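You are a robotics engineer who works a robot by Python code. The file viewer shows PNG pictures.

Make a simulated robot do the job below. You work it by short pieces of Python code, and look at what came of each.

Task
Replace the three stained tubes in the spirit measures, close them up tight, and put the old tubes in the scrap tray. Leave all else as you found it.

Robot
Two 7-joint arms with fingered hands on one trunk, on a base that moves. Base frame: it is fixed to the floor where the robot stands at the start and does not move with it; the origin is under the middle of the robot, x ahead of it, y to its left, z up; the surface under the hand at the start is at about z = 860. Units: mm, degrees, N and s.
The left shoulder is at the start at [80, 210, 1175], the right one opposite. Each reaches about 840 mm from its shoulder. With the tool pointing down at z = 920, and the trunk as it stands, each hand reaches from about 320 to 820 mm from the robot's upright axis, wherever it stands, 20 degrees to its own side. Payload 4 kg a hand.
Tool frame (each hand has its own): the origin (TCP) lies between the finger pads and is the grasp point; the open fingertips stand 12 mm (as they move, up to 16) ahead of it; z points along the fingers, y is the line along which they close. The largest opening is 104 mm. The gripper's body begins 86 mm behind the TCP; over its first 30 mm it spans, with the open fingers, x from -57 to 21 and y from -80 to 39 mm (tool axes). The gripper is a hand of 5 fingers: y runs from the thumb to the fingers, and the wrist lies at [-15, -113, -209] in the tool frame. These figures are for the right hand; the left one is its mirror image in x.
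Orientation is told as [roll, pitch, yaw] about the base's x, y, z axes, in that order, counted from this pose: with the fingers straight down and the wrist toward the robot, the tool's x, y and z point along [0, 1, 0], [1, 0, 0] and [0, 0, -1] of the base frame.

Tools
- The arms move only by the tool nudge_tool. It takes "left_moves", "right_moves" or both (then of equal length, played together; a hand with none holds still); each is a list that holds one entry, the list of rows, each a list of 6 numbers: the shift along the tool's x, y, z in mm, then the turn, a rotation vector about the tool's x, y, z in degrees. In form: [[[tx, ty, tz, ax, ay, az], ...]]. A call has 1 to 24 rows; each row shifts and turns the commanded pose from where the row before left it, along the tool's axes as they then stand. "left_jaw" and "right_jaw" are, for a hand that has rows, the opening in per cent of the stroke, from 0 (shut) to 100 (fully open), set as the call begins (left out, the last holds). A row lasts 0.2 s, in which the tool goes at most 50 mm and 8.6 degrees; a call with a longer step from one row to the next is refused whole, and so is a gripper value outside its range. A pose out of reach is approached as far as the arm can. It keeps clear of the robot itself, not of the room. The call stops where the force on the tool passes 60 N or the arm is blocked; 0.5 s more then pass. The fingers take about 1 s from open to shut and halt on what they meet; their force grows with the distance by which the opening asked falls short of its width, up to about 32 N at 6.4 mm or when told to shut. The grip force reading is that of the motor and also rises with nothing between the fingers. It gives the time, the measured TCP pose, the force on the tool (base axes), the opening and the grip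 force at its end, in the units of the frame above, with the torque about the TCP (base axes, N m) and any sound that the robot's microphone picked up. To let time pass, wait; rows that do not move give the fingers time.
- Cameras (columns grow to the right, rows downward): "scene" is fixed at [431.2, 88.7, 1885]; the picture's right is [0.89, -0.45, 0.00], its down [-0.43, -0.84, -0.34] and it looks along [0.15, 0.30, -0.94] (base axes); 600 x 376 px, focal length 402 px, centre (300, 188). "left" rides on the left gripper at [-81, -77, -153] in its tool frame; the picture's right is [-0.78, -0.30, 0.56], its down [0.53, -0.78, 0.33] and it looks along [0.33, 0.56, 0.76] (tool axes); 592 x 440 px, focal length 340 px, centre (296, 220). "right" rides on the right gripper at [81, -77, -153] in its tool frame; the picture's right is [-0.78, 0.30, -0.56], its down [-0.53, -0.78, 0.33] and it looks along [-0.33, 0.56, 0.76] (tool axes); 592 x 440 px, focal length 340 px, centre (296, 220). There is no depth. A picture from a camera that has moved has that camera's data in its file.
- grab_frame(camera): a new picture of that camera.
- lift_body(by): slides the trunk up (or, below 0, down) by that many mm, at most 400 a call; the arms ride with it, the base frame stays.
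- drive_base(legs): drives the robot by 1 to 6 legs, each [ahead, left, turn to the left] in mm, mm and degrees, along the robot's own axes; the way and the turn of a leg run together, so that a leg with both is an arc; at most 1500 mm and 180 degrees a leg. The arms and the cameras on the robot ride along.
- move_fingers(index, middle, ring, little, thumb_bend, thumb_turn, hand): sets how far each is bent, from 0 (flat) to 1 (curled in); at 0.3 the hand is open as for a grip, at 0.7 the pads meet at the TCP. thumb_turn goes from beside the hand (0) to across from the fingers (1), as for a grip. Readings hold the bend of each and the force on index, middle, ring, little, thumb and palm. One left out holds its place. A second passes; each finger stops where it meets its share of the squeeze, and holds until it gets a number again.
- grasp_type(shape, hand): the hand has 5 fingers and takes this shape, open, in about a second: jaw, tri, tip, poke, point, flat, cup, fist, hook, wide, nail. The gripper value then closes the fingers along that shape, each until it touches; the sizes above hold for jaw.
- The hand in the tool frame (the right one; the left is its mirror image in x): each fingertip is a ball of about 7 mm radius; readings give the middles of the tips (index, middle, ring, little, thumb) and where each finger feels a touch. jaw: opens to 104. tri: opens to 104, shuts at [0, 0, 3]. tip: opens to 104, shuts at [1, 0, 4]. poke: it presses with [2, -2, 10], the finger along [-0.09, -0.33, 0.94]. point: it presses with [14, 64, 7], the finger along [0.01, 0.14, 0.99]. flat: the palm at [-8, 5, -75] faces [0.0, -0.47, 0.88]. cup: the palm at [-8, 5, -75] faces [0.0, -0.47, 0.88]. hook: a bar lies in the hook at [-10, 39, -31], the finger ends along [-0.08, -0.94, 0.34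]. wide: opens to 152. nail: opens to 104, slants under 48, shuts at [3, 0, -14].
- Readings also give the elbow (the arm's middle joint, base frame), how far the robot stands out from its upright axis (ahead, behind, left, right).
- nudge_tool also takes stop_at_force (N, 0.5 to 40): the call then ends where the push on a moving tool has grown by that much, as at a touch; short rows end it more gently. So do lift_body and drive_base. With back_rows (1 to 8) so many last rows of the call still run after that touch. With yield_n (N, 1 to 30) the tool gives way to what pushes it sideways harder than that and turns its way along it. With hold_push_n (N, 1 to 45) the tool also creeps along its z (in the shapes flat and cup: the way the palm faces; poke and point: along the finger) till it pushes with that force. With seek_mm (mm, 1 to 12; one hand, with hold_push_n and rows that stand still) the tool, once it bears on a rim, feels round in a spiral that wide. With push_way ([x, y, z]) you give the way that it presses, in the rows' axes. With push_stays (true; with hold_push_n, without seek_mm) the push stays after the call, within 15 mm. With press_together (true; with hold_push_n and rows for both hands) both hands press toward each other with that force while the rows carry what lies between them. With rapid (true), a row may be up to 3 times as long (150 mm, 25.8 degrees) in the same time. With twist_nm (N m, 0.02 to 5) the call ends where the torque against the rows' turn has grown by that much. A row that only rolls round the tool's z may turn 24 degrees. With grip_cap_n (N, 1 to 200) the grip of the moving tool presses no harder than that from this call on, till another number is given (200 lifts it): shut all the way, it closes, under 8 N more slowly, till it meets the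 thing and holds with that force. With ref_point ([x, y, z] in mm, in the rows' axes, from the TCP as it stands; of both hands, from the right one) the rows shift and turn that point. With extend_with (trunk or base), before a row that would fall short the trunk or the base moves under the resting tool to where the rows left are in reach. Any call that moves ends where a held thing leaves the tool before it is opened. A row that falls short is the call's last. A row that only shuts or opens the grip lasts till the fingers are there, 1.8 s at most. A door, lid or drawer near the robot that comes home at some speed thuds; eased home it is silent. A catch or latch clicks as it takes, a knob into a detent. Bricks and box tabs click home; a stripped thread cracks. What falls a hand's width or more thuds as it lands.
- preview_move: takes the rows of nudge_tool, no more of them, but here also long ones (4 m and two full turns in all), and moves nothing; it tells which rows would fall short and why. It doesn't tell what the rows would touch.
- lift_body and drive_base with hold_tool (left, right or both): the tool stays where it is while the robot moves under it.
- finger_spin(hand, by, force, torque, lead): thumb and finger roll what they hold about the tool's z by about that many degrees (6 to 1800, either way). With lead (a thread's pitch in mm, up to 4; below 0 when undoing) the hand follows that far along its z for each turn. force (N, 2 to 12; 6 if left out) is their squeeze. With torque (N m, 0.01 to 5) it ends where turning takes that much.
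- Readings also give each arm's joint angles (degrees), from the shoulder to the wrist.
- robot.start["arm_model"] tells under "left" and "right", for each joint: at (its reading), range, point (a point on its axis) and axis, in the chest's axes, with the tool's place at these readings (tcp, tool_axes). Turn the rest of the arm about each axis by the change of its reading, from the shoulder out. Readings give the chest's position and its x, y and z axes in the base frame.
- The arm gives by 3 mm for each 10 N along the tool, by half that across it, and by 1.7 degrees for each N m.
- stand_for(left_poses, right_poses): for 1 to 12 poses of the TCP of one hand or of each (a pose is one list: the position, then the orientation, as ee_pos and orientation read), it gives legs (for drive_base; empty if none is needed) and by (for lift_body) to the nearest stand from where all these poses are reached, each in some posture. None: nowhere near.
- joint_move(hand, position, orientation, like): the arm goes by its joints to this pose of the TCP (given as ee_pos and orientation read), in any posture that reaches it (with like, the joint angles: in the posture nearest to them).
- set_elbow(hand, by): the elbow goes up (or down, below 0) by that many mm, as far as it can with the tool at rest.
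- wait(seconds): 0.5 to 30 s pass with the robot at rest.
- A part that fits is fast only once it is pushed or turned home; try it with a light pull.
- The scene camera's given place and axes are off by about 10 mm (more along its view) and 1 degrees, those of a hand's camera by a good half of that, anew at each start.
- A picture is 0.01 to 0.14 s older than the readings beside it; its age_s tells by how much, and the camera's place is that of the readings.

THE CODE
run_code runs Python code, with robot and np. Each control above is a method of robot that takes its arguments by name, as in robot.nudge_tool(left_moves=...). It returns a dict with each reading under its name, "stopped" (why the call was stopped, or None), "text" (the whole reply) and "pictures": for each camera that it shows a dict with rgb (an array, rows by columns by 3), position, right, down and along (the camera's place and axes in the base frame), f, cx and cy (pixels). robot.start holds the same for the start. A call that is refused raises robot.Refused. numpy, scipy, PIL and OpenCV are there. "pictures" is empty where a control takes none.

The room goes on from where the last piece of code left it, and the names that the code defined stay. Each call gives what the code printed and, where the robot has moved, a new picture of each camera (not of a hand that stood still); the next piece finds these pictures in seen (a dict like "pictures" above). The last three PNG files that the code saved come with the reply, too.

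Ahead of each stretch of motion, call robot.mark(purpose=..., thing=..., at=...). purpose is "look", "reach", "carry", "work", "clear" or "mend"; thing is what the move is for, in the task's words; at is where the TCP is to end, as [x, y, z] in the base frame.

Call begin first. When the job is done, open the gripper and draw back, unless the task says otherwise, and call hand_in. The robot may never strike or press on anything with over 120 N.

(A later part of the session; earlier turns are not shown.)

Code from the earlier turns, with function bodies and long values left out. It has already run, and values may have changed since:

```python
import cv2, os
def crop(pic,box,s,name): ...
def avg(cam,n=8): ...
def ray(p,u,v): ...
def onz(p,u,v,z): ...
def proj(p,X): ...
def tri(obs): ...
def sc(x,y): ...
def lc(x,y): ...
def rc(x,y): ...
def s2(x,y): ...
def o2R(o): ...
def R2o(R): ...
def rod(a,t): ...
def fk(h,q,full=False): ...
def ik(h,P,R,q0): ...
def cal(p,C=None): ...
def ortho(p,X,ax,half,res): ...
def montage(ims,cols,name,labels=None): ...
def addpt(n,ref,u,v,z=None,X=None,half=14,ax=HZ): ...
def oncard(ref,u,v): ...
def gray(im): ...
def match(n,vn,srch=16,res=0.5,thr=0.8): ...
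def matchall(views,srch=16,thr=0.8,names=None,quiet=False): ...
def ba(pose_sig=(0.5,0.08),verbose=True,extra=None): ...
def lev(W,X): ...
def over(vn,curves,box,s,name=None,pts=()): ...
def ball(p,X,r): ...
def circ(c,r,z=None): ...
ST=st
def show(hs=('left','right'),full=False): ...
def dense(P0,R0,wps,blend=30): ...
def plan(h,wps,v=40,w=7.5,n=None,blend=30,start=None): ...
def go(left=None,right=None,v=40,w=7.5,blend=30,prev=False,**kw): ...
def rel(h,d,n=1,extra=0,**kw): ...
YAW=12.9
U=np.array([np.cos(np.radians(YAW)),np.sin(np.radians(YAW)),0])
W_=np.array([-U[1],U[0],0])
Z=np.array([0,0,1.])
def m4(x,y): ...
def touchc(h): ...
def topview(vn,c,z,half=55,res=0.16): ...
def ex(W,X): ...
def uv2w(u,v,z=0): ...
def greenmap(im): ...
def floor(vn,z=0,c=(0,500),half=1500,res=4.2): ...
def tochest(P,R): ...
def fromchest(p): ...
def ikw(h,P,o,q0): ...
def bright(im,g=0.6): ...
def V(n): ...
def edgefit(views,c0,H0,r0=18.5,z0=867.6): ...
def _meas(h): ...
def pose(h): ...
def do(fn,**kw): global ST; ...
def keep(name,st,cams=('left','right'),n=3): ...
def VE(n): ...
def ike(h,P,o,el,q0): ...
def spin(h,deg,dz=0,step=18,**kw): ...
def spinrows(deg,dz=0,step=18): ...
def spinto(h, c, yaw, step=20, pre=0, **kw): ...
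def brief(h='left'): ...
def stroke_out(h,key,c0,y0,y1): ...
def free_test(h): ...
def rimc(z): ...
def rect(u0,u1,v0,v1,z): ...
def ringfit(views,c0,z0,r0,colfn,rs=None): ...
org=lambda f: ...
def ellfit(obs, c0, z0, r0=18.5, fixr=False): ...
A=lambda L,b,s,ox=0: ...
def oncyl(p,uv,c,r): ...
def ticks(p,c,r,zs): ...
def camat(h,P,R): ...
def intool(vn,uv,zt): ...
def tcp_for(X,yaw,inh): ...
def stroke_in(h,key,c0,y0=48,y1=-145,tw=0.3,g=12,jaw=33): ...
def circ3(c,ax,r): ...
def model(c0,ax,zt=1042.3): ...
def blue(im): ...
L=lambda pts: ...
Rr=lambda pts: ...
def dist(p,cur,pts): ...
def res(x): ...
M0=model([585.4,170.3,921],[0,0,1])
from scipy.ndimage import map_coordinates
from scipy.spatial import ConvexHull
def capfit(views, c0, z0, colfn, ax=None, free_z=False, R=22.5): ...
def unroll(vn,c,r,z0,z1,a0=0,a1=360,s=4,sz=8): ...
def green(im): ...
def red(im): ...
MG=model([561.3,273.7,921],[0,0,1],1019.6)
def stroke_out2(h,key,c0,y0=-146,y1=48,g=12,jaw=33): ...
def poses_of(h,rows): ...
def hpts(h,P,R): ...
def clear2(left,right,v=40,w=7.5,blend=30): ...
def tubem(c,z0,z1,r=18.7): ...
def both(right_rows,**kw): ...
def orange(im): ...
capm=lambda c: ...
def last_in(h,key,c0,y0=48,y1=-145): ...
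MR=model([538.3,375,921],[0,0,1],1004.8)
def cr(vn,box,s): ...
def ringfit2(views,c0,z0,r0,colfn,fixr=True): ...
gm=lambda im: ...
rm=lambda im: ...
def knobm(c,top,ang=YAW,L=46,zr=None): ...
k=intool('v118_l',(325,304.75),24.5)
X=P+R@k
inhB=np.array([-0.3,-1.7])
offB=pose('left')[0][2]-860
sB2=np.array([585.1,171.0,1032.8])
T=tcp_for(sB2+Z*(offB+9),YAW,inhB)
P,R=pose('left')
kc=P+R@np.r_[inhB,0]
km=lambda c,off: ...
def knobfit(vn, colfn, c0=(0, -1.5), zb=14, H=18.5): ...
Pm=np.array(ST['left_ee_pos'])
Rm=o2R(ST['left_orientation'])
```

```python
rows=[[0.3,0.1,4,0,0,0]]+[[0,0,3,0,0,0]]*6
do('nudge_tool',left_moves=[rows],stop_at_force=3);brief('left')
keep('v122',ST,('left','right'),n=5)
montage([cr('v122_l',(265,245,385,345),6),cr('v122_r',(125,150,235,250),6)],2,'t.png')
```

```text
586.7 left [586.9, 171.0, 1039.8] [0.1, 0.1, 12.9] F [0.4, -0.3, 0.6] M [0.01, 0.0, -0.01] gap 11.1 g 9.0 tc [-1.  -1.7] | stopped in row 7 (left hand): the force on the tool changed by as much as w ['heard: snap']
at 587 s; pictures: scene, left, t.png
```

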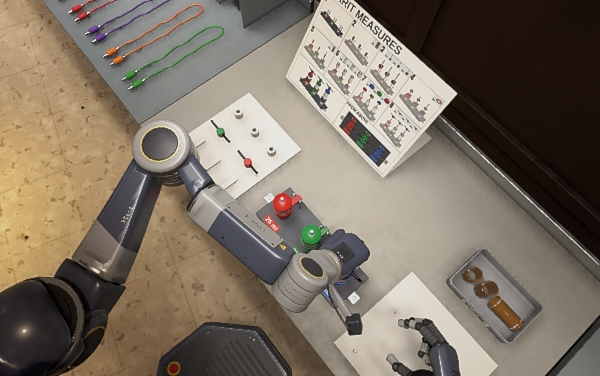

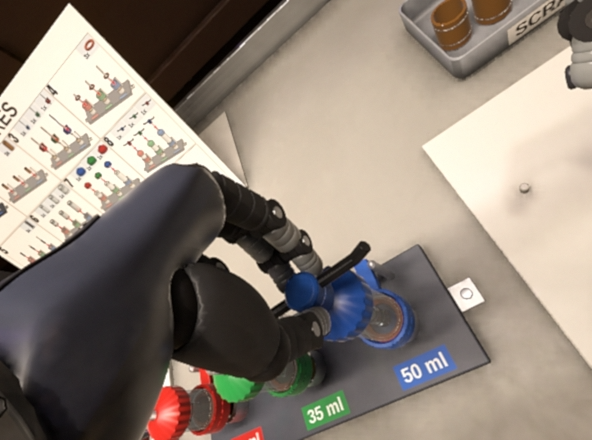

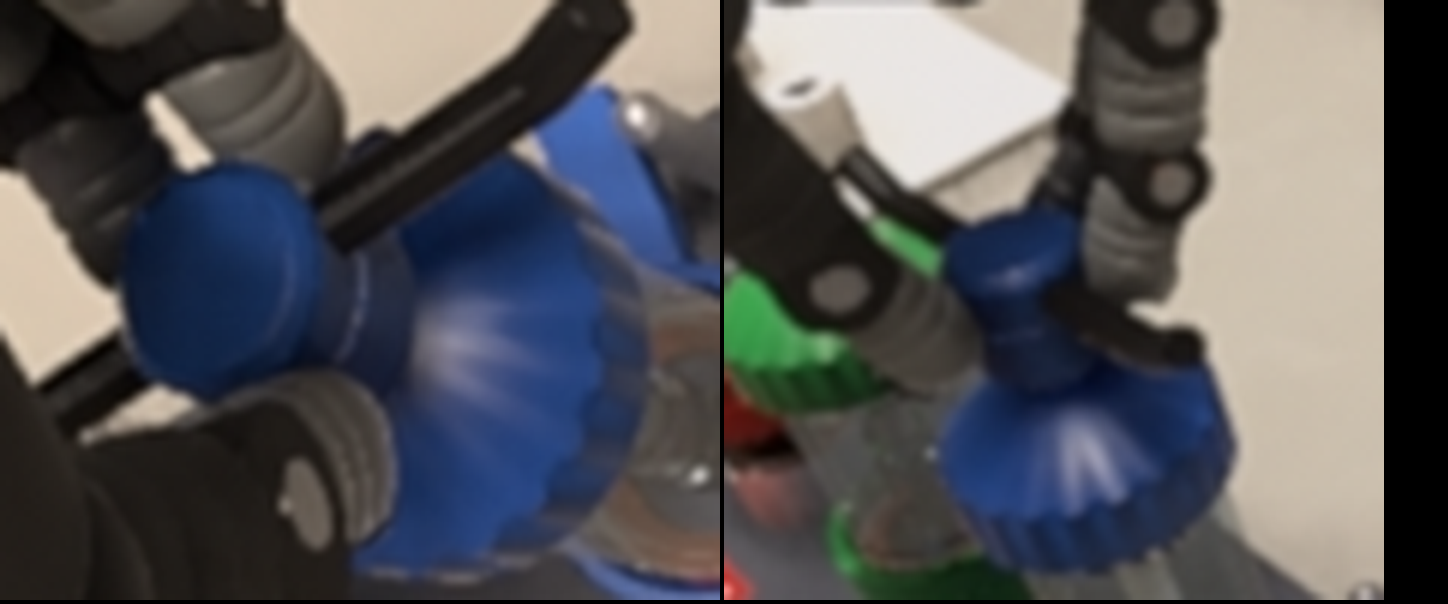

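```python
robot.mark(purpose='work',thing='blue push bar: press home and check',at=[586.7,171.3,1038])
do('nudge_tool',left_moves=[[[0,0,1.5,0,0,0]]*4],stop_at_force=7,grip_cap_n=13);brief('left')
keep('v123',ST,('left','right'),n=4)
z0=ST['left_ee_pos'][2]
rel('left',[0,0,5],n=3,stop_at_force=5);brief('left')
keep('v124',ST,('left','right'),n=4)
montage([cr('v122_r',(135,150,255,330),4),cr('v123_r',(135,150,255,330),4),cr('v124_r',(135,150,255,330),4)],3,'u.png')
```

```text
588.2 left [585.9, 172.7, 1038.4] [0.1, 0.1, 12.9] F [-0.5, 0.1, 2.0] M [0.01, 0.02, 0.02] gap 12.9 g 13.2 tc [-1.3 -1.6] | stopped in row 4 (left hand): the force on the tool changed by as much as w []
589.1 left [586.7, 173.1, 1042.1] [0.1, 0.1, 12.9] F [0.1, -0.5, -2.0] M [-0.01, 0.01, -0.03] gap 12.8 g 12.8 tc [-1.3 -1.6] | None []
at 589 s; pictures: scene, u.png
```

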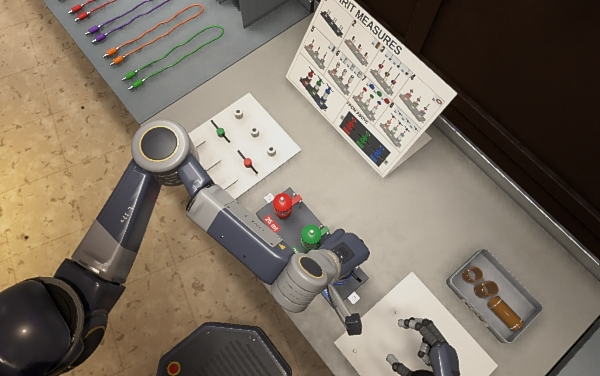

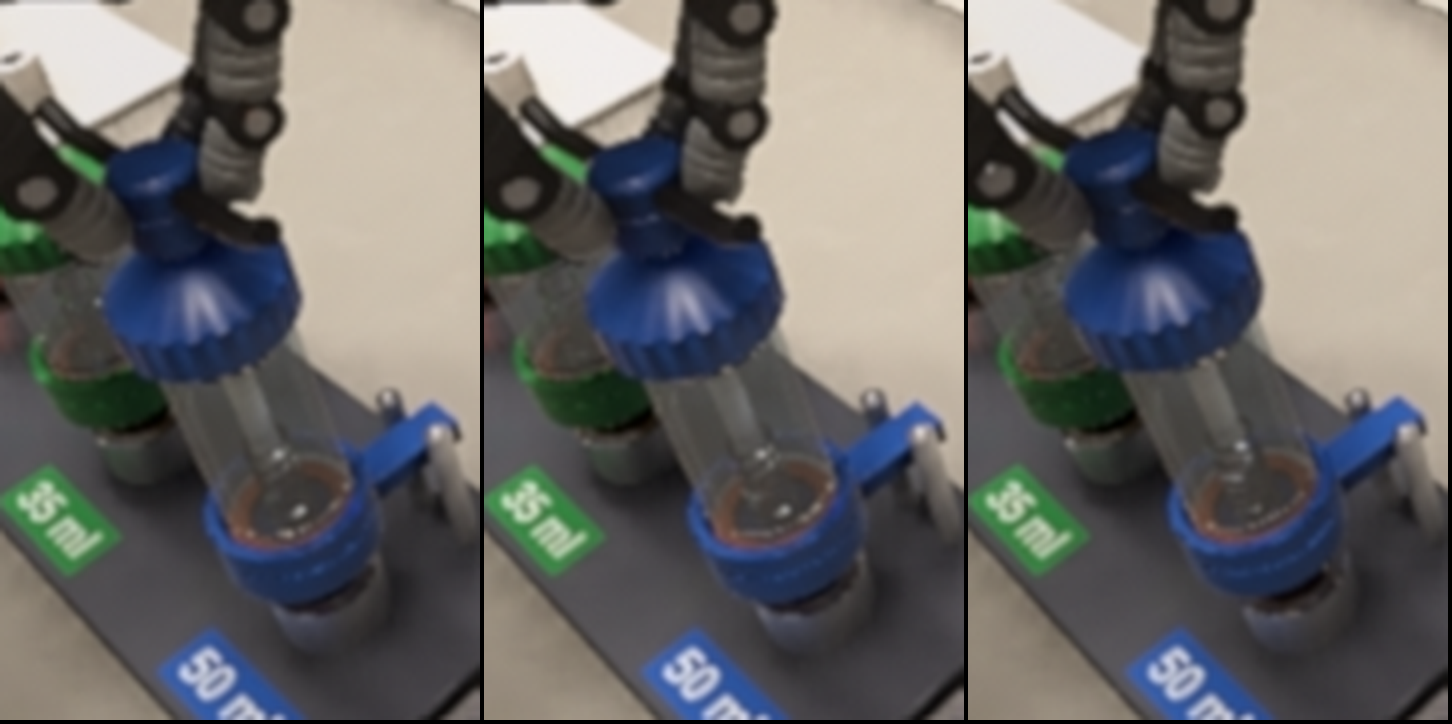

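```python
rel('left',[0,0,-7],n=4,stop_at_force=4);brief('left')
robot.mark(purpose='clear',thing='blue push bar',at=[586,172,1075])
do('nudge_tool',left_moves=[[[0]*6]],left_jaw=40);brief('left')
keep('v125',ST,('left','right'),n=4)
pG=np.array([484.3,663.5,0]);pR=np.array([513.7,545,0])
montage([over('v110_l',knobm(pG,886,zr=881.5),(345,340,445,440),4.5),over('v110_l',knobm(pR,886,zr=881.5),(395,220,495,320),4.5),over('v110_r',knobm(pG,886,zr=881.5),(60,0,160,100),4.5),over('v110_r',knobm(pR,886,zr=881.5),(105,95,205,195),4.5),cr('v125_l',(255,225,415,385),2.8),cr('v125_r',(110,150,290,330),2.5)],3,'v.png')
```

```text
590.8 left [584.8, 172.1, 1038.2] [0.1, 0.1, 12.9] F [0.6, -0.2, 1.0] M [0.01, -0.02, 0.02] gap 12.9 g 12.8 tc [-1.  -1.5] | stopped in row 4 (left hand): the force on the tool changed by as much as w []
592.4 left [585.3, 172.9, 1038.4] [0.1, 0.1, 12.9] F [-0.3, 0.8, -0.1] M [-0.04, 0.0, 0.03] gap 41.4 g 0.1 tc [2.7 0.4] | None []
at 592 s; pictures: scene, left, v.png
```

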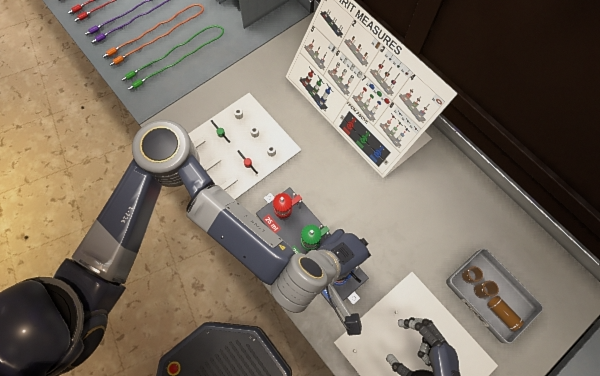

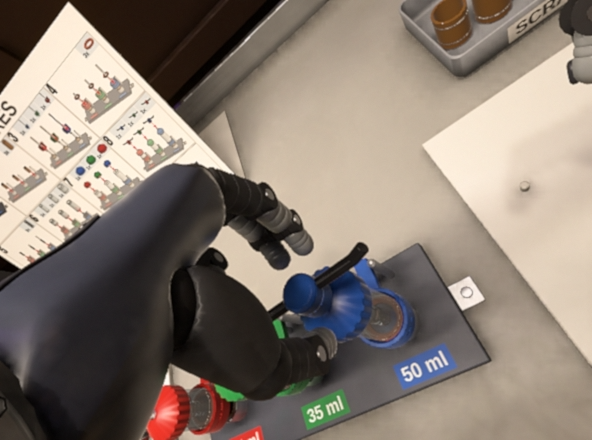

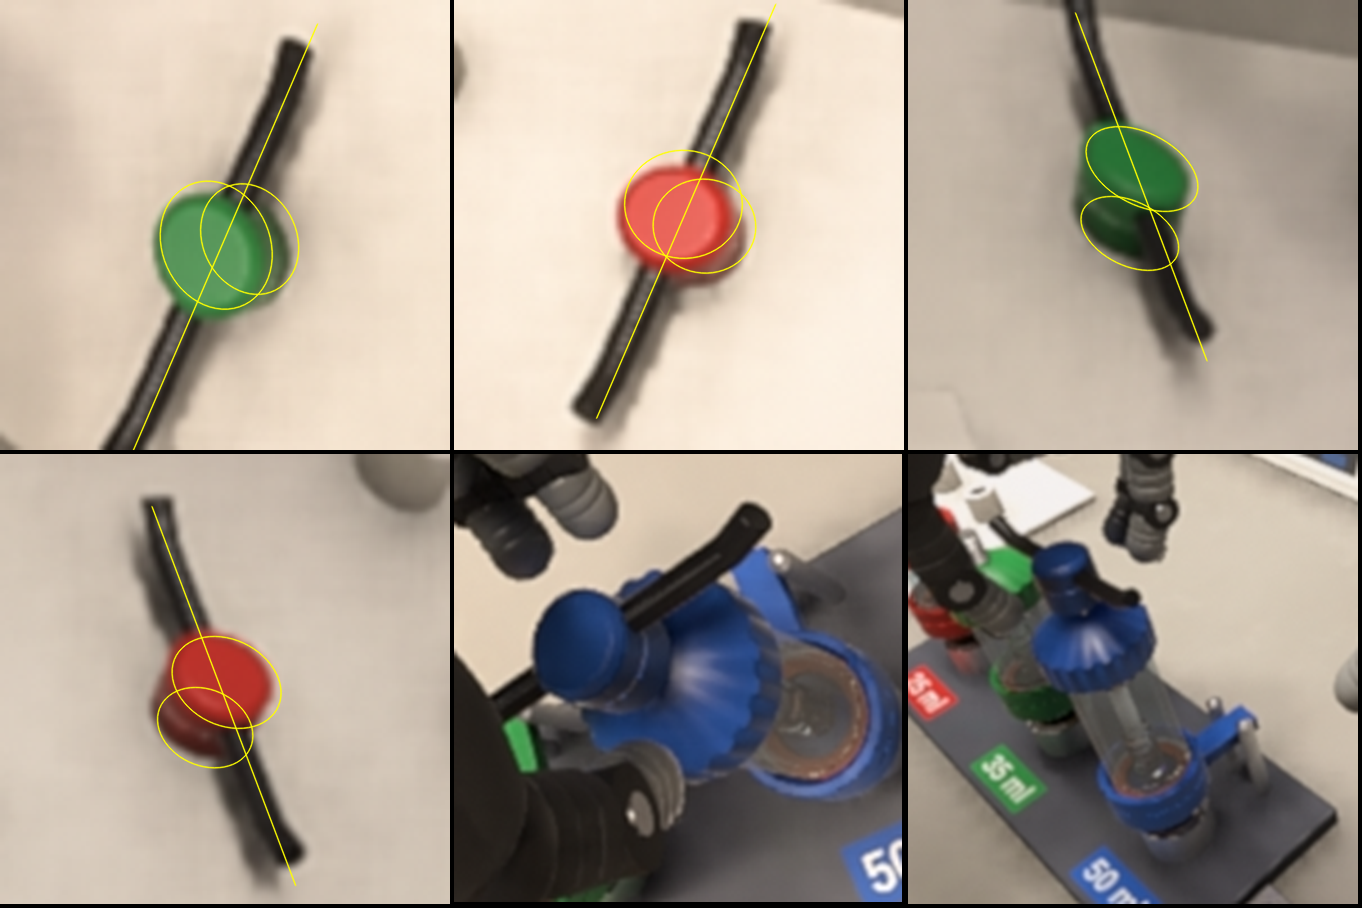

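```python
pG=np.array([484.2,665.0,882.0])
robot.mark(purpose='reach',thing='green push bar',at=pG.tolist())
path=[([585,173,1082],YAW),([530,450,1060],YAW),(np.r_[pG[:2],965]-W_*5,YAW),(np.r_[pG[:2],910],YAW)]
go(left=path,blend=22,v=40);brief('left')
keep('v126',ST,('right','left'),n=4)
def kfit(vn,colfn,c0,ztop,H=18,Rt=10.5,Rb=9.5):
    from scipy.optimize import minimize
    p=V(vn);g=cv2.GaussianBlur(colfn(p['rgb'].astype(np.float32)),(0,0),0.6)
    def f(x):
        uv=np.vstack([proj(p,circ(x,Rt,ztop-1)),proj(p,circ(x,Rb,ztop-H))]);q=uv[ConvexHull(uv).vertices]
        m=(q+np.roll(q,-1,0))/2;d=np.roll(q,-1,0)-q;Ln=np.linalg.norm(d,axis=1);n=np.c_[d[:,1],-d[:,0]]/Ln[:,None]
        sm=lambda z:map_coordinates(g,[z[:,1]-.5,z[:,0]-.5],order=1,mode='nearest')
        return -((sm(m-n*1.2)-sm(m+n*1.2))*Ln).sum()/Ln.sum()
    best=None
    for k in range(8):
        x0=np.array(c0[:2])+np.random.randn(2)*2*(k>0);r=minimize(f,x0,method='Nelder-Mead',options=dict(initial_simplex=np.vstack([x0,x0+np.eye(2)*1.5]),xatol=.03,fatol=1e-4))
        if best is None or r.fun<best.fun:best=r
    return best.x,round(best.fun,3)
x,s=kfit('v126_l',green,pG,885.8);print(x,s,pose('left')[0])
montage([over('v126_l',knobm(x,885.8,zr=881.5),(250,220,420,380),4),over('v126_r',MG+MR+M0+knobm([585,171.5],1042.3,zr=1038),(60,130,260,320),3.4)],2,'w.png')
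```

```text
597.0 left [485.8, 664.5, 909.3] [0.0, 0.1, 12.9] F [-0.2, 0.3, 0.6] M [-0.04, 0.02, -0.01] gap 41.5 g 0.1 tc [2.7 0.4] | None []
[484.76303438 665.06698083] -0.598 [484.76  664.825 909.755]
at 597 s; pictures: scene, left, w.png
```

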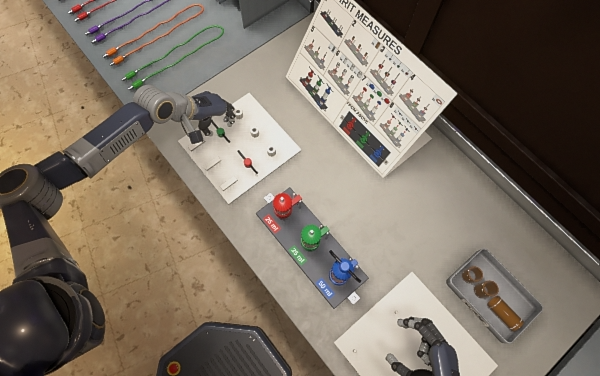

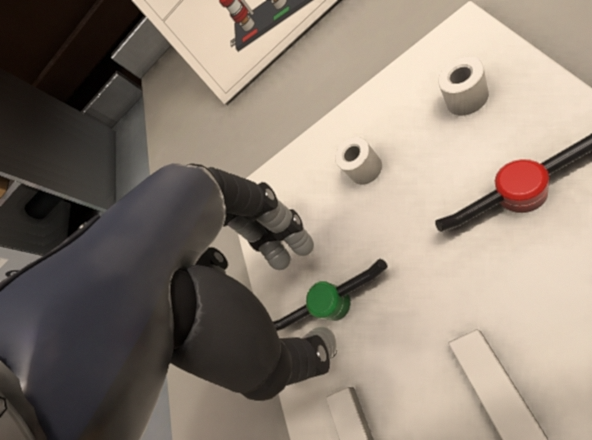

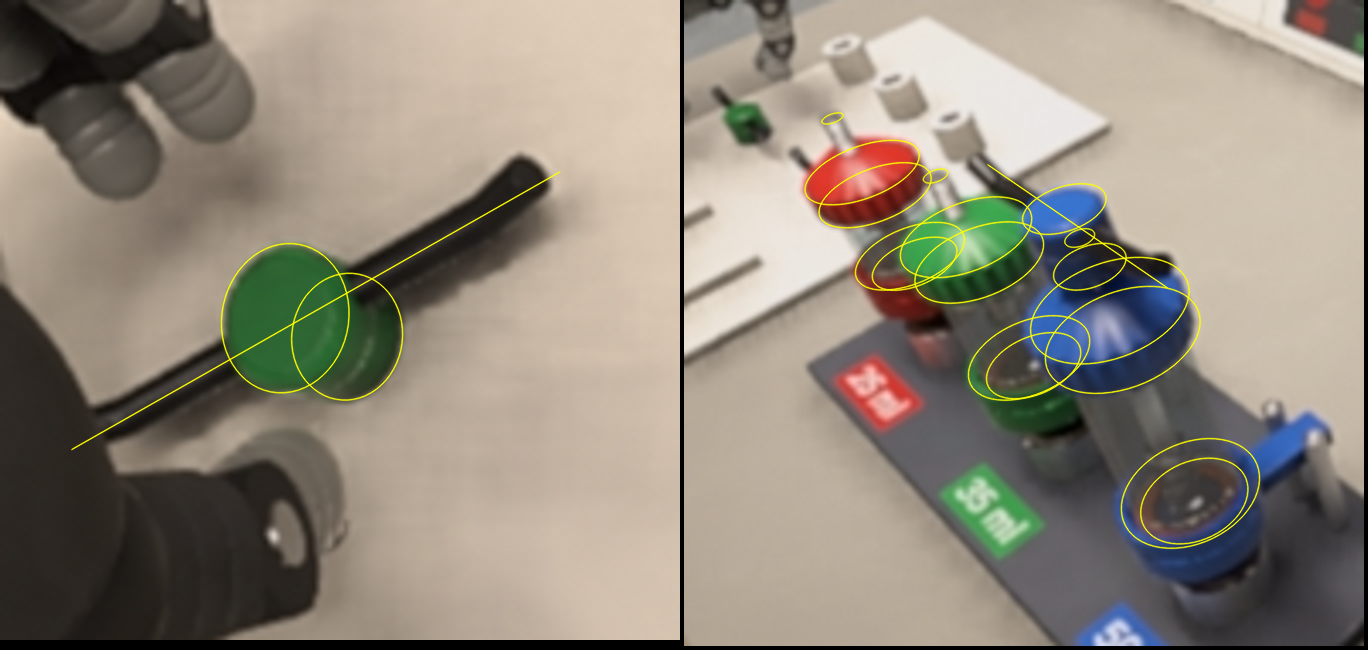

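```python
d=x-np.array(ST['left_ee_pos'][:2])+1.2*U[:2];P=pose('left')[0]
go(left=[(np.r_[P[:2]+d,882.0],YAW)],v=14);brief('left')
if not ST['stopped']:
    do('nudge_tool',left_moves=[[[0]*6]],left_jaw=0,grip_cap_n=9);brief('left')
keep('v127',ST,('left',),n=3)
xk,s=kfit('v127_l',green,pG,885.8);Pm=np.array(ST['left_ee_pos']);Rm=o2R(ST['left_orientation']);print(Rm.T@(np.r_[xk,Pm[2]]-Pm),s)
montage([cr('v120_l',(240,220,400,370),4),cr('v127_l',(240,220,400,370),4)],2,'x.png')
AX0=np.array([561.6,273.5])
for vs in (['v111_l'],['v112_l'],['v98_l'],['v114_l'],['v126_r'],['v111_l','v112_l','v114_l','v126_r']): print(vs,capfit(vs,[561.5,273.5],978.7,green))
```

```text
597.9 left [486.0, 664.6, 880.7] [0.0, 0.1, 12.9] F [0.4, 0.3, 0.8] M [0.02, -0.01, 0.03] gap 41.5 g 0.1 tc [2.7 0.4] | None []
599.8 left [486.1, 664.5, 881.0] [0.0, 0.1, 12.9] F [-0.5, 0.4, -0.9] M [-0.01, 0.02, 0.0] gap 12.5 g 8.7 tc [ 0.6 -2. ] | None []
[ 1.71055221e+00  6.33643489e-01 -1.10591764e-03] -0.498
['v111_l'] (array([562.2, 276. ,  -2.3]), np.float64(-0.332))
['v112_l'] (array([5.614e+02, 2.744e+02, 3.000e-01]), np.float64(-0.298))
['v98_l'] (array([561.9, 274.8,  -1.2]), np.float64(-0.312))
['v114_l'] (array([561.5, 272.1,   1.5]), np.float64(-0.582))
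['v126_r'] (array([561.1, 274.9,   1.1]), np.float64(-0.52))
['v111_l', 'v112_l', 'v114_l', 'v126_r'] (array([5.613e+02, 2.740e+02, 5.000e-01]), np.float64(-1.196))
at 600 s; pictures: scene, left, x.png
```

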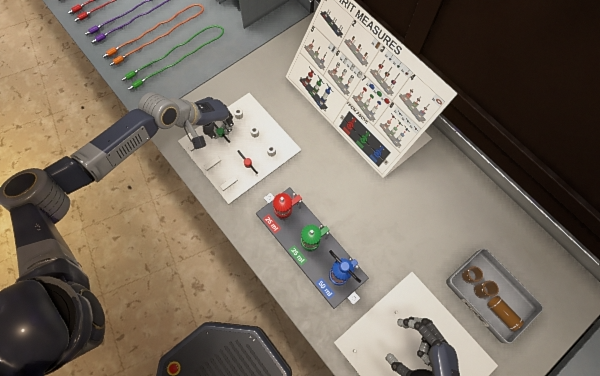

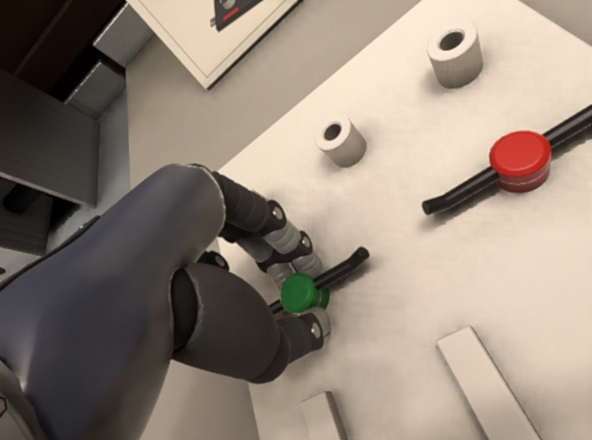

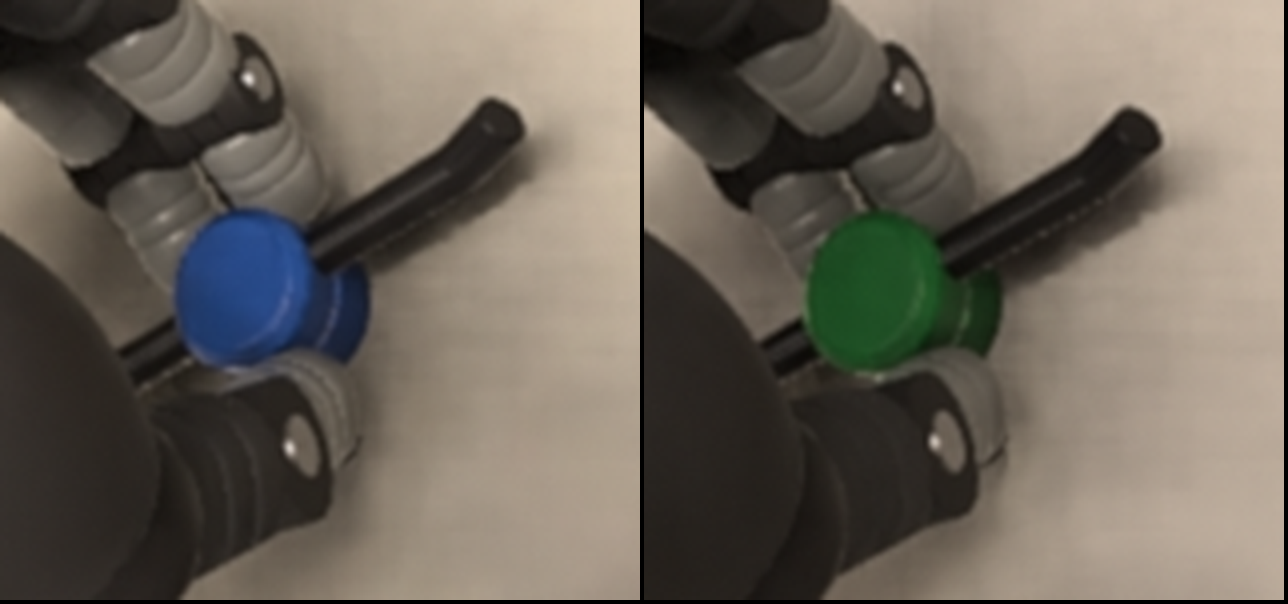

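```python
inhG=np.array([0.1,-1.7]);offG2=pose('left')[0][2]-867.8;print(offG2)
sG2=np.array([561.4,273.8,1010.0])
T=tcp_for(sG2+Z*(offG2+8),YAW,inhG);print(T)
robot.mark(purpose='carry',thing='green push bar onto the 35 ml measure',at=(T-Z*16).tolist())
P=pose('left')[0]
go(left=[(P+Z*70,YAW),([525,470,1045],YAW),(T+Z*20+W_*6,YAW),(T,YAW)],blend=20,v=36);brief('left')
keep('v128',ST,('left','right'),n=5)
Pm=np.array(ST['left_ee_pos']);Rm=o2R(ST['left_orientation']);kc=Pm+Rm@np.r_[inhG,0]
x=capfit(['v128_l'],[561.4,273.8],978.9,green)[0];print(x,'cap in tool',(Rm.T@(np.r_[x[:2],979]-Pm)).round(1))
montage([over('v128_l',km(kc,offG2)+[circ(sG2,3.5),circ(sG2,4,996.5)],(265,245,385,345),6),over('v128_r',km(kc,offG2)+[circ(sG2,3.5)],(90,130,180,220),6.6)],2,'y.png')
```

```text
13.717750000000137
[ 563.07941904  274.08204908 1031.71775   ]
604.2 left [563.4, 273.1, 1032.4] [-0.3, -0.2, 12.8] F [-1.3, -0.3, -0.6] M [0.03, 0.03, -0.01] gap 11.7 g 8.8 tc [ 0.3 -2.6] | None []
[562.  275.4  -2.3] cap in tool [ 2.8 -1.  53.4]
at 604 s; pictures: scene, left, y.png
```

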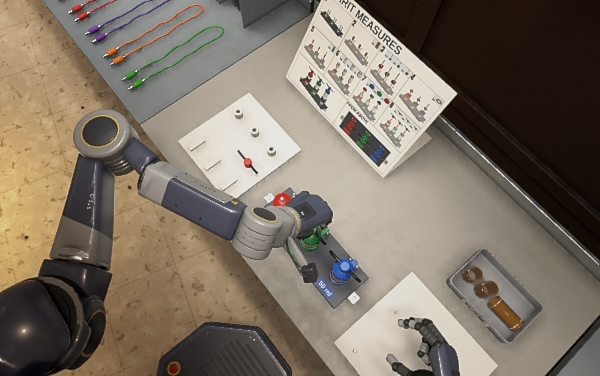

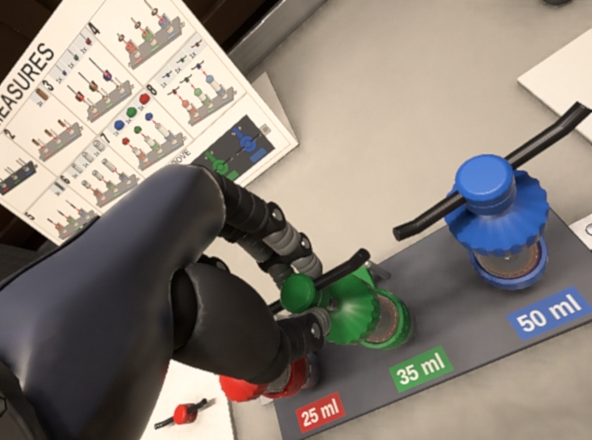

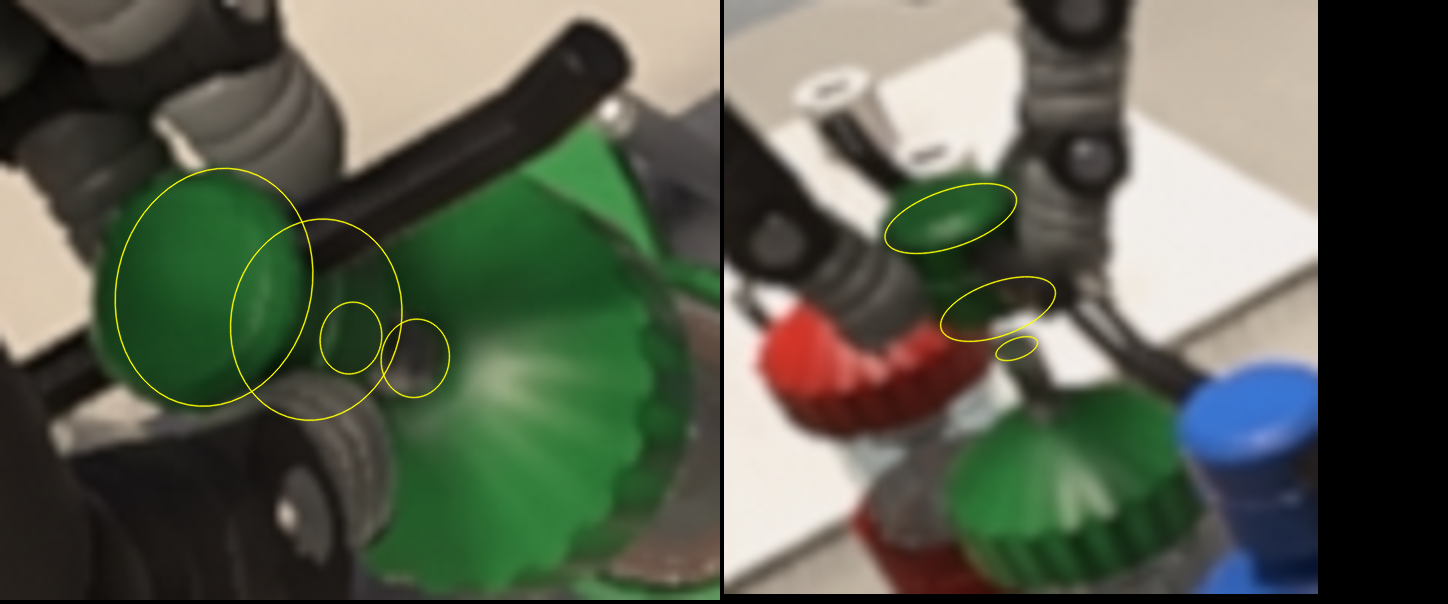

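```python
rows=[[0.3,0.5,4,0,0,0]]+[[0,0,3,0,0,0]]*6
do('nudge_tool',left_moves=[rows],stop_at_force=3);brief('left')
keep('v129',ST,('left','right'),n=4)
montage([cr('v129_l',(265,245,385,345),6),cr('v129_r',(90,140,180,230),6.6)],2,'z.png')
```

```text
606.2 left [563.9, 274.5, 1014.2] [-0.3, -0.2, 12.9] F [0.0, 0.4, 0.1] M [0.0, 0.0, 0.01] gap 11.7 g 9.3 tc [ 0.3 -2.6] | stopped in row 7 (left hand): the force on the tool changed by as much as w ['heard: snap']
at 606 s; pictures: scene, left, z.png
```

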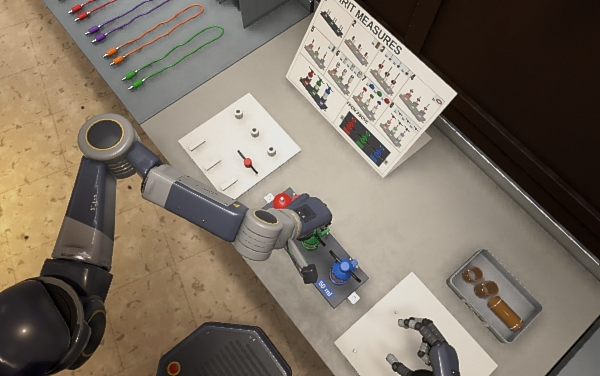

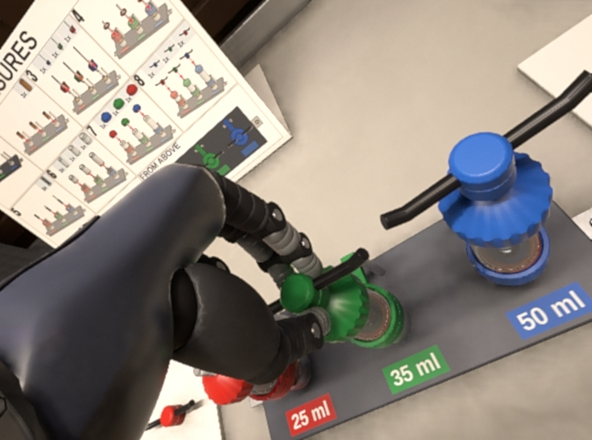

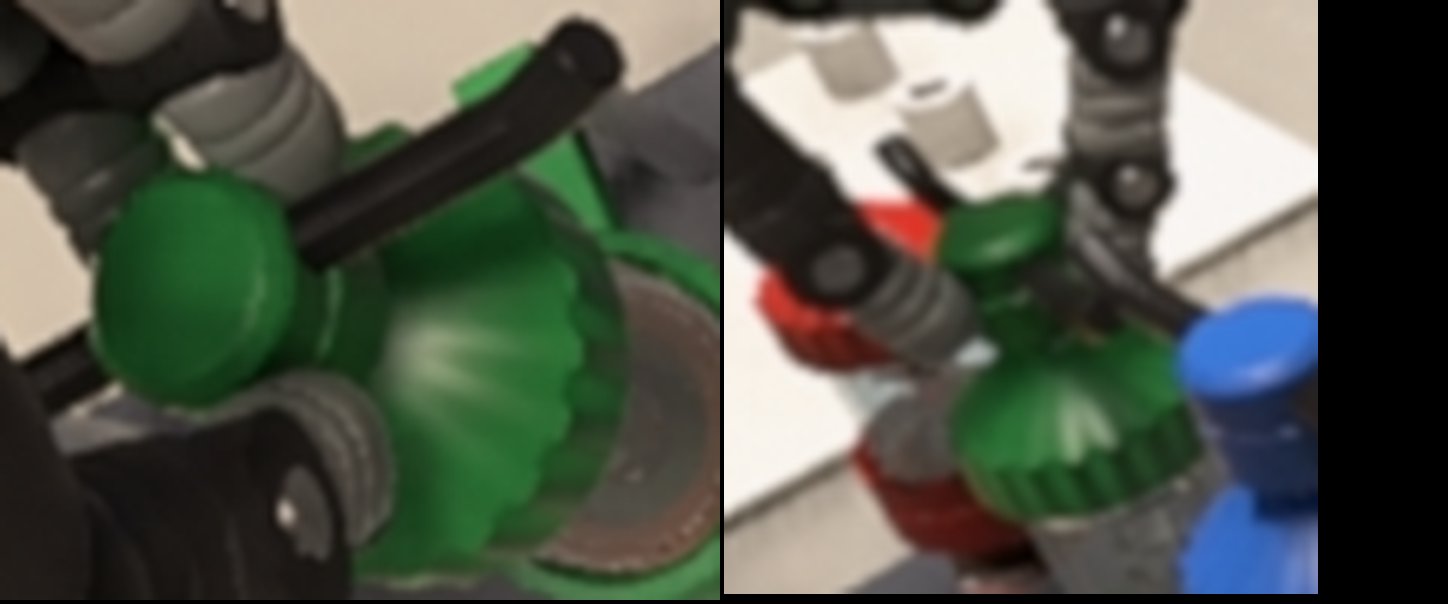

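```python
robot.mark(purpose='work',thing='green push bar: press home and check',at=[563.3,274.3,1014])
do('nudge_tool',left_moves=[[[0,0,1.5,0,0,0]]*4],stop_at_force=7,grip_cap_n=13);brief('left')
keep('v130',ST,('left','right'),n=4)
rel('left',[0,0,4.5],n=3,stop_at_force=5);brief('left')
keep('v131',ST,('left','right'),n=4)
montage([cr('v130_r',(95,145,195,275),5),cr('v131_r',(95,145,195,275),5)],2,'a1.png')
```

```text
607.7 left [563.9, 274.8, 1013.5] [-0.3, -0.2, 12.9] F [1.1, 1.1, 1.4] M [0.01, -0.02, 0.05] gap 11.6 g 13.2 tc [ 0.1 -1.8] | stopped in row 4 (left hand): the force on the tool changed by as much as w []
608.8 left [562.4, 274.3, 1016.5] [-0.4, -0.3, 12.9] F [1.3, -0.6, -2.1] M [0.0, -0.02, 0.02] gap 12.6 g 9.0 tc [ 0.3 -1. ] | None []
at 609 s; pictures: scene, left, a1.png
```

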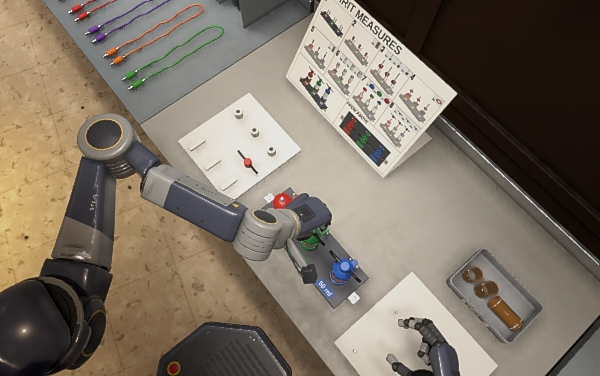

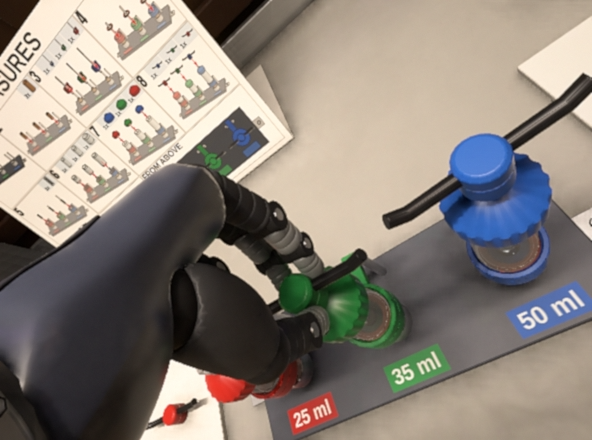

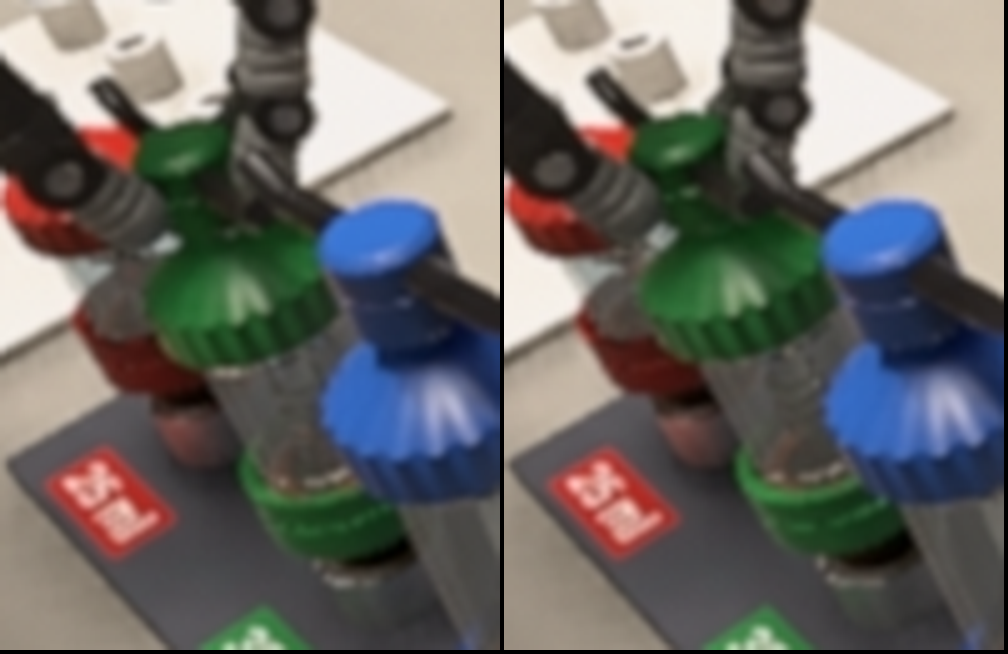

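```python
rel('left',[0,0,-6.5],n=4,stop_at_force=4);brief('left')
robot.mark(purpose='clear',thing='green push bar',at=[563,274,1055])
do('nudge_tool',left_moves=[[[0]*6]],left_jaw=40);brief('left')
pR=np.array([514.6,546.3,882.0])
robot.mark(purpose='reach',thing='red push bar',at=pR.tolist())
P=pose('left')[0]
path=[(P+Z*44,YAW),([530,440,1045],YAW),(np.r_[pR[:2],985]-W_*3,YAW),(np.r_[pR[:2],910],YAW)]
go(left=path,blend=22,v=38);brief('left')
keep('v132',ST,('right','left'),n=4)
x,s=kfit('v132_l',red,pR,885.8);print(x,s,pose('left')[0])
montage([over('v132_l',knobm(x,885.8,zr=881.5),(250,220,420,380),4),over('v132_r',knobm([561.5,273.8],1019.3,zr=1015)+knobm([585,171.5],1042.3,zr=1038),(60,130,260,320),3.4)],2,'b1.png')
```

```text
610.4 left [564.4, 274.0, 1013.7] [-0.4, -0.3, 12.9] F [-0.2, 0.1, 1.4] M [0.03, 0.0, -0.02] gap 12.5 g 11.5 tc [ 1.1 -1.3] | stopped in row 4 (left hand): the force on the tool changed by as much as w []
612.1 left [564.6, 273.9, 1012.7] [-0.4, -0.2, 12.9] F [-0.3, -0.7, -0.1] M [-0.01, 0.02, 0.03] gap 41.9 g 0.0 tc [-1.1 -0. ] | None []
615.5 left [513.4, 547.1, 910.3] [0.2, 0.0, 12.7] F [-1.0, -0.5, 0.4] M [0.0, -0.02, 0.01] gap 41.9 g 0.1 tc [-1.1 -0. ] | None []
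[513.68816123 546.72256129] -0.369 [514.18  546.58  910.105]
at 616 s; pictures: scene, left, b1.png
```

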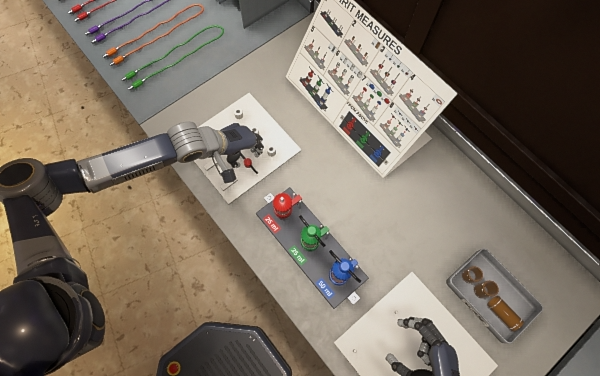

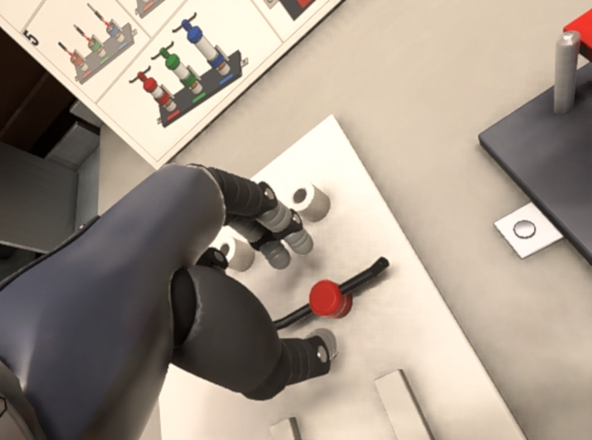

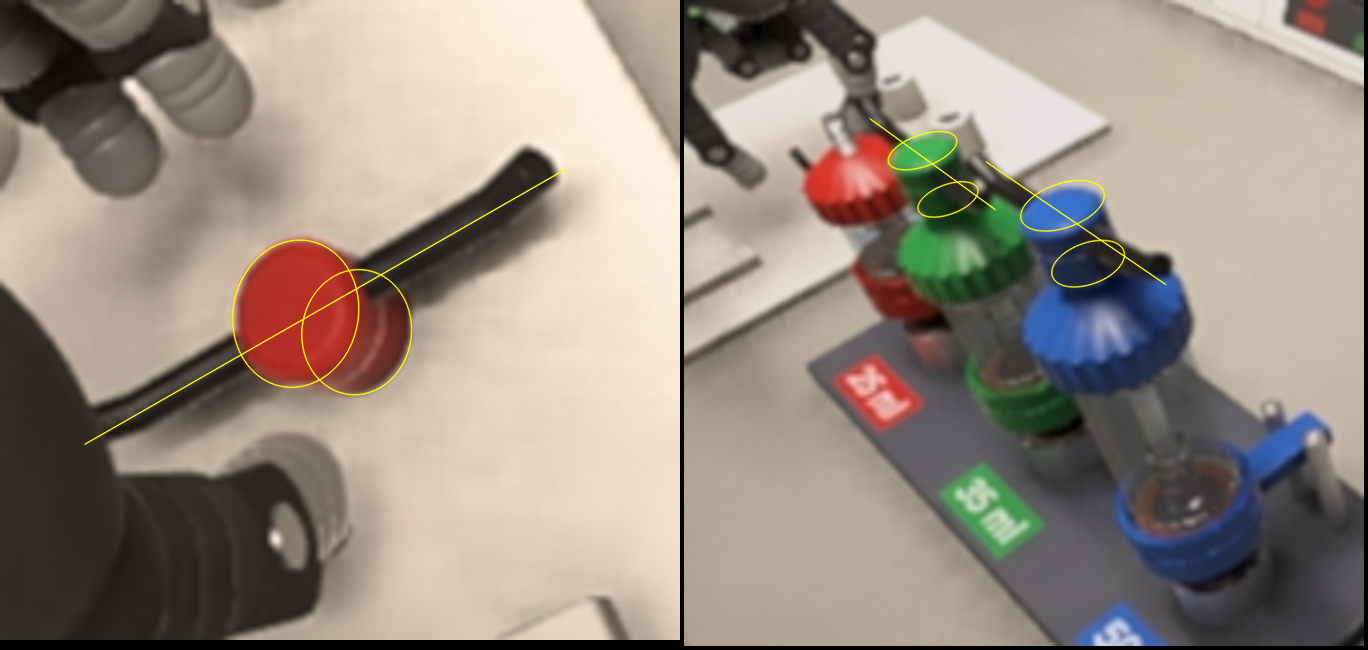

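```python
d=x-np.array(ST['left_ee_pos'][:2])+1.2*U[:2];P=pose('left')[0]
go(left=[(np.r_[P[:2]+d,882.0],YAW)],v=14);brief('left')
if not ST['stopped']:
    do('nudge_tool',left_moves=[[[0]*6]],left_jaw=0,grip_cap_n=9);brief('left')
keep('v133',ST,('left',),n=3)
montage([cr('v120_l',(240,220,400,370),3.2),cr('v127_l',(240,220,400,370),3.2),cr('v133_l',(240,220,400,370),3.2)],3,'c1.png')
AX0=np.array([537.8,375.2])
for vs in (['v126_r'],['v118_r'],['v121_l'],['v132_r']): print(vs,capfit(vs,[537.8,375.5],963.5,red))
```

```text
616.8 left [514.5, 546.4, 883.6] [0.2, 0.1, 12.7] F [-0.8, 0.1, -0.2] M [-0.02, -0.04, 0.03] gap 41.9 g 0.0 tc [-1.1 -0. ] | None []
618.7 left [514.6, 546.4, 883.6] [0.2, 0.1, 12.7] F [0.1, -0.5, -0.6] M [0.0, 0.02, 0.01] gap 15.1 g 6.7 tc [ 1.7 -0.7] | None []
['v126_r'] (array([539.3, 379.1,  -2.3]), np.float64(-0.405))
['v118_r'] (array([537.6, 380.2,  -6. ]), np.float64(-0.435))
['v121_l'] (array([539.1, 378.7,  -3.9]), np.float64(-0.45))
['v132_r'] (array([539.5, 377.7,  -4.8]), np.float64(-0.395))
at 619 s; pictures: scene, left, c1.png
```

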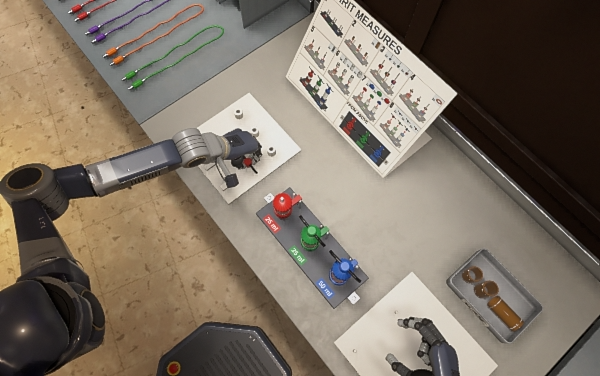

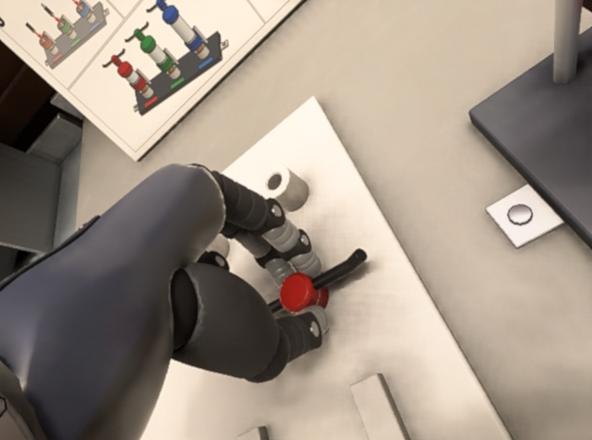

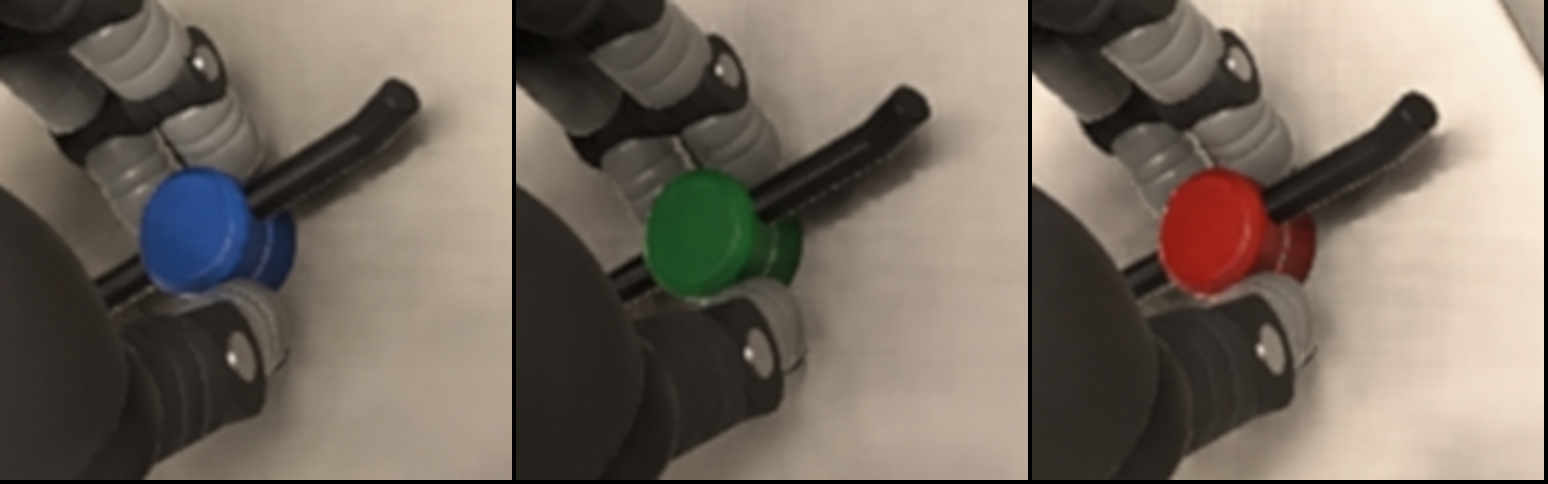

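```python
inhR=np.array([1.6,-1.2]);offR2=pose('left')[0][2]-867.8;print(offR2)
sR2=np.array([538.0,375.7,995.3])
T=tcp_for(sR2+Z*(offR2+8),YAW,inhR);print(T)
robot.mark(purpose='carry',thing='red push bar onto the 25 ml measure',at=(T-Z*16).tolist())
P=pose('left')[0]
go(left=[(P+Z*85,YAW),([522,470,1032],YAW),(T+Z*20+W_*6,YAW),(T,YAW)],blend=20,v=34);brief('left')
keep('v134',ST,('left','right'),n=5)
Pm=np.array(ST['left_ee_pos']);Rm=o2R(ST['left_orientation']);kc=Pm+Rm@np.r_[inhR,0]
x=capfit(['v134_l'],[538,375.7],963.8,red)[0];print(x,'cap in tool',(Rm.T@(np.r_[x[:2],964]-Pm)).round(1))
montage([over('v134_l',km(kc,offR2)+[circ(sR2,3.5),circ(sR2,4,981.8)],(265,245,385,345),6),over('v134_r',km(kc,offR2)+[circ(sR2,3.5)],(65,120,145,200),7.5)],2,'d1.png')
```

```text
14.812000000000126
[ 539.52691362  374.40828223 1018.112     ]
621.1 left [539.9, 374.4, 1018.0] [0.2, 0.1, 12.8] F [-0.4, 0.1, -0.5] M [0.01, -0.03, -0.04] gap 14.9 g 8.8 tc [ 1.7 -0.4] | None []
[540.1 380.8  -8.6] cap in tool [ 6.   1.7 54. ]
at 621 s; pictures: scene, left, d1.png
```

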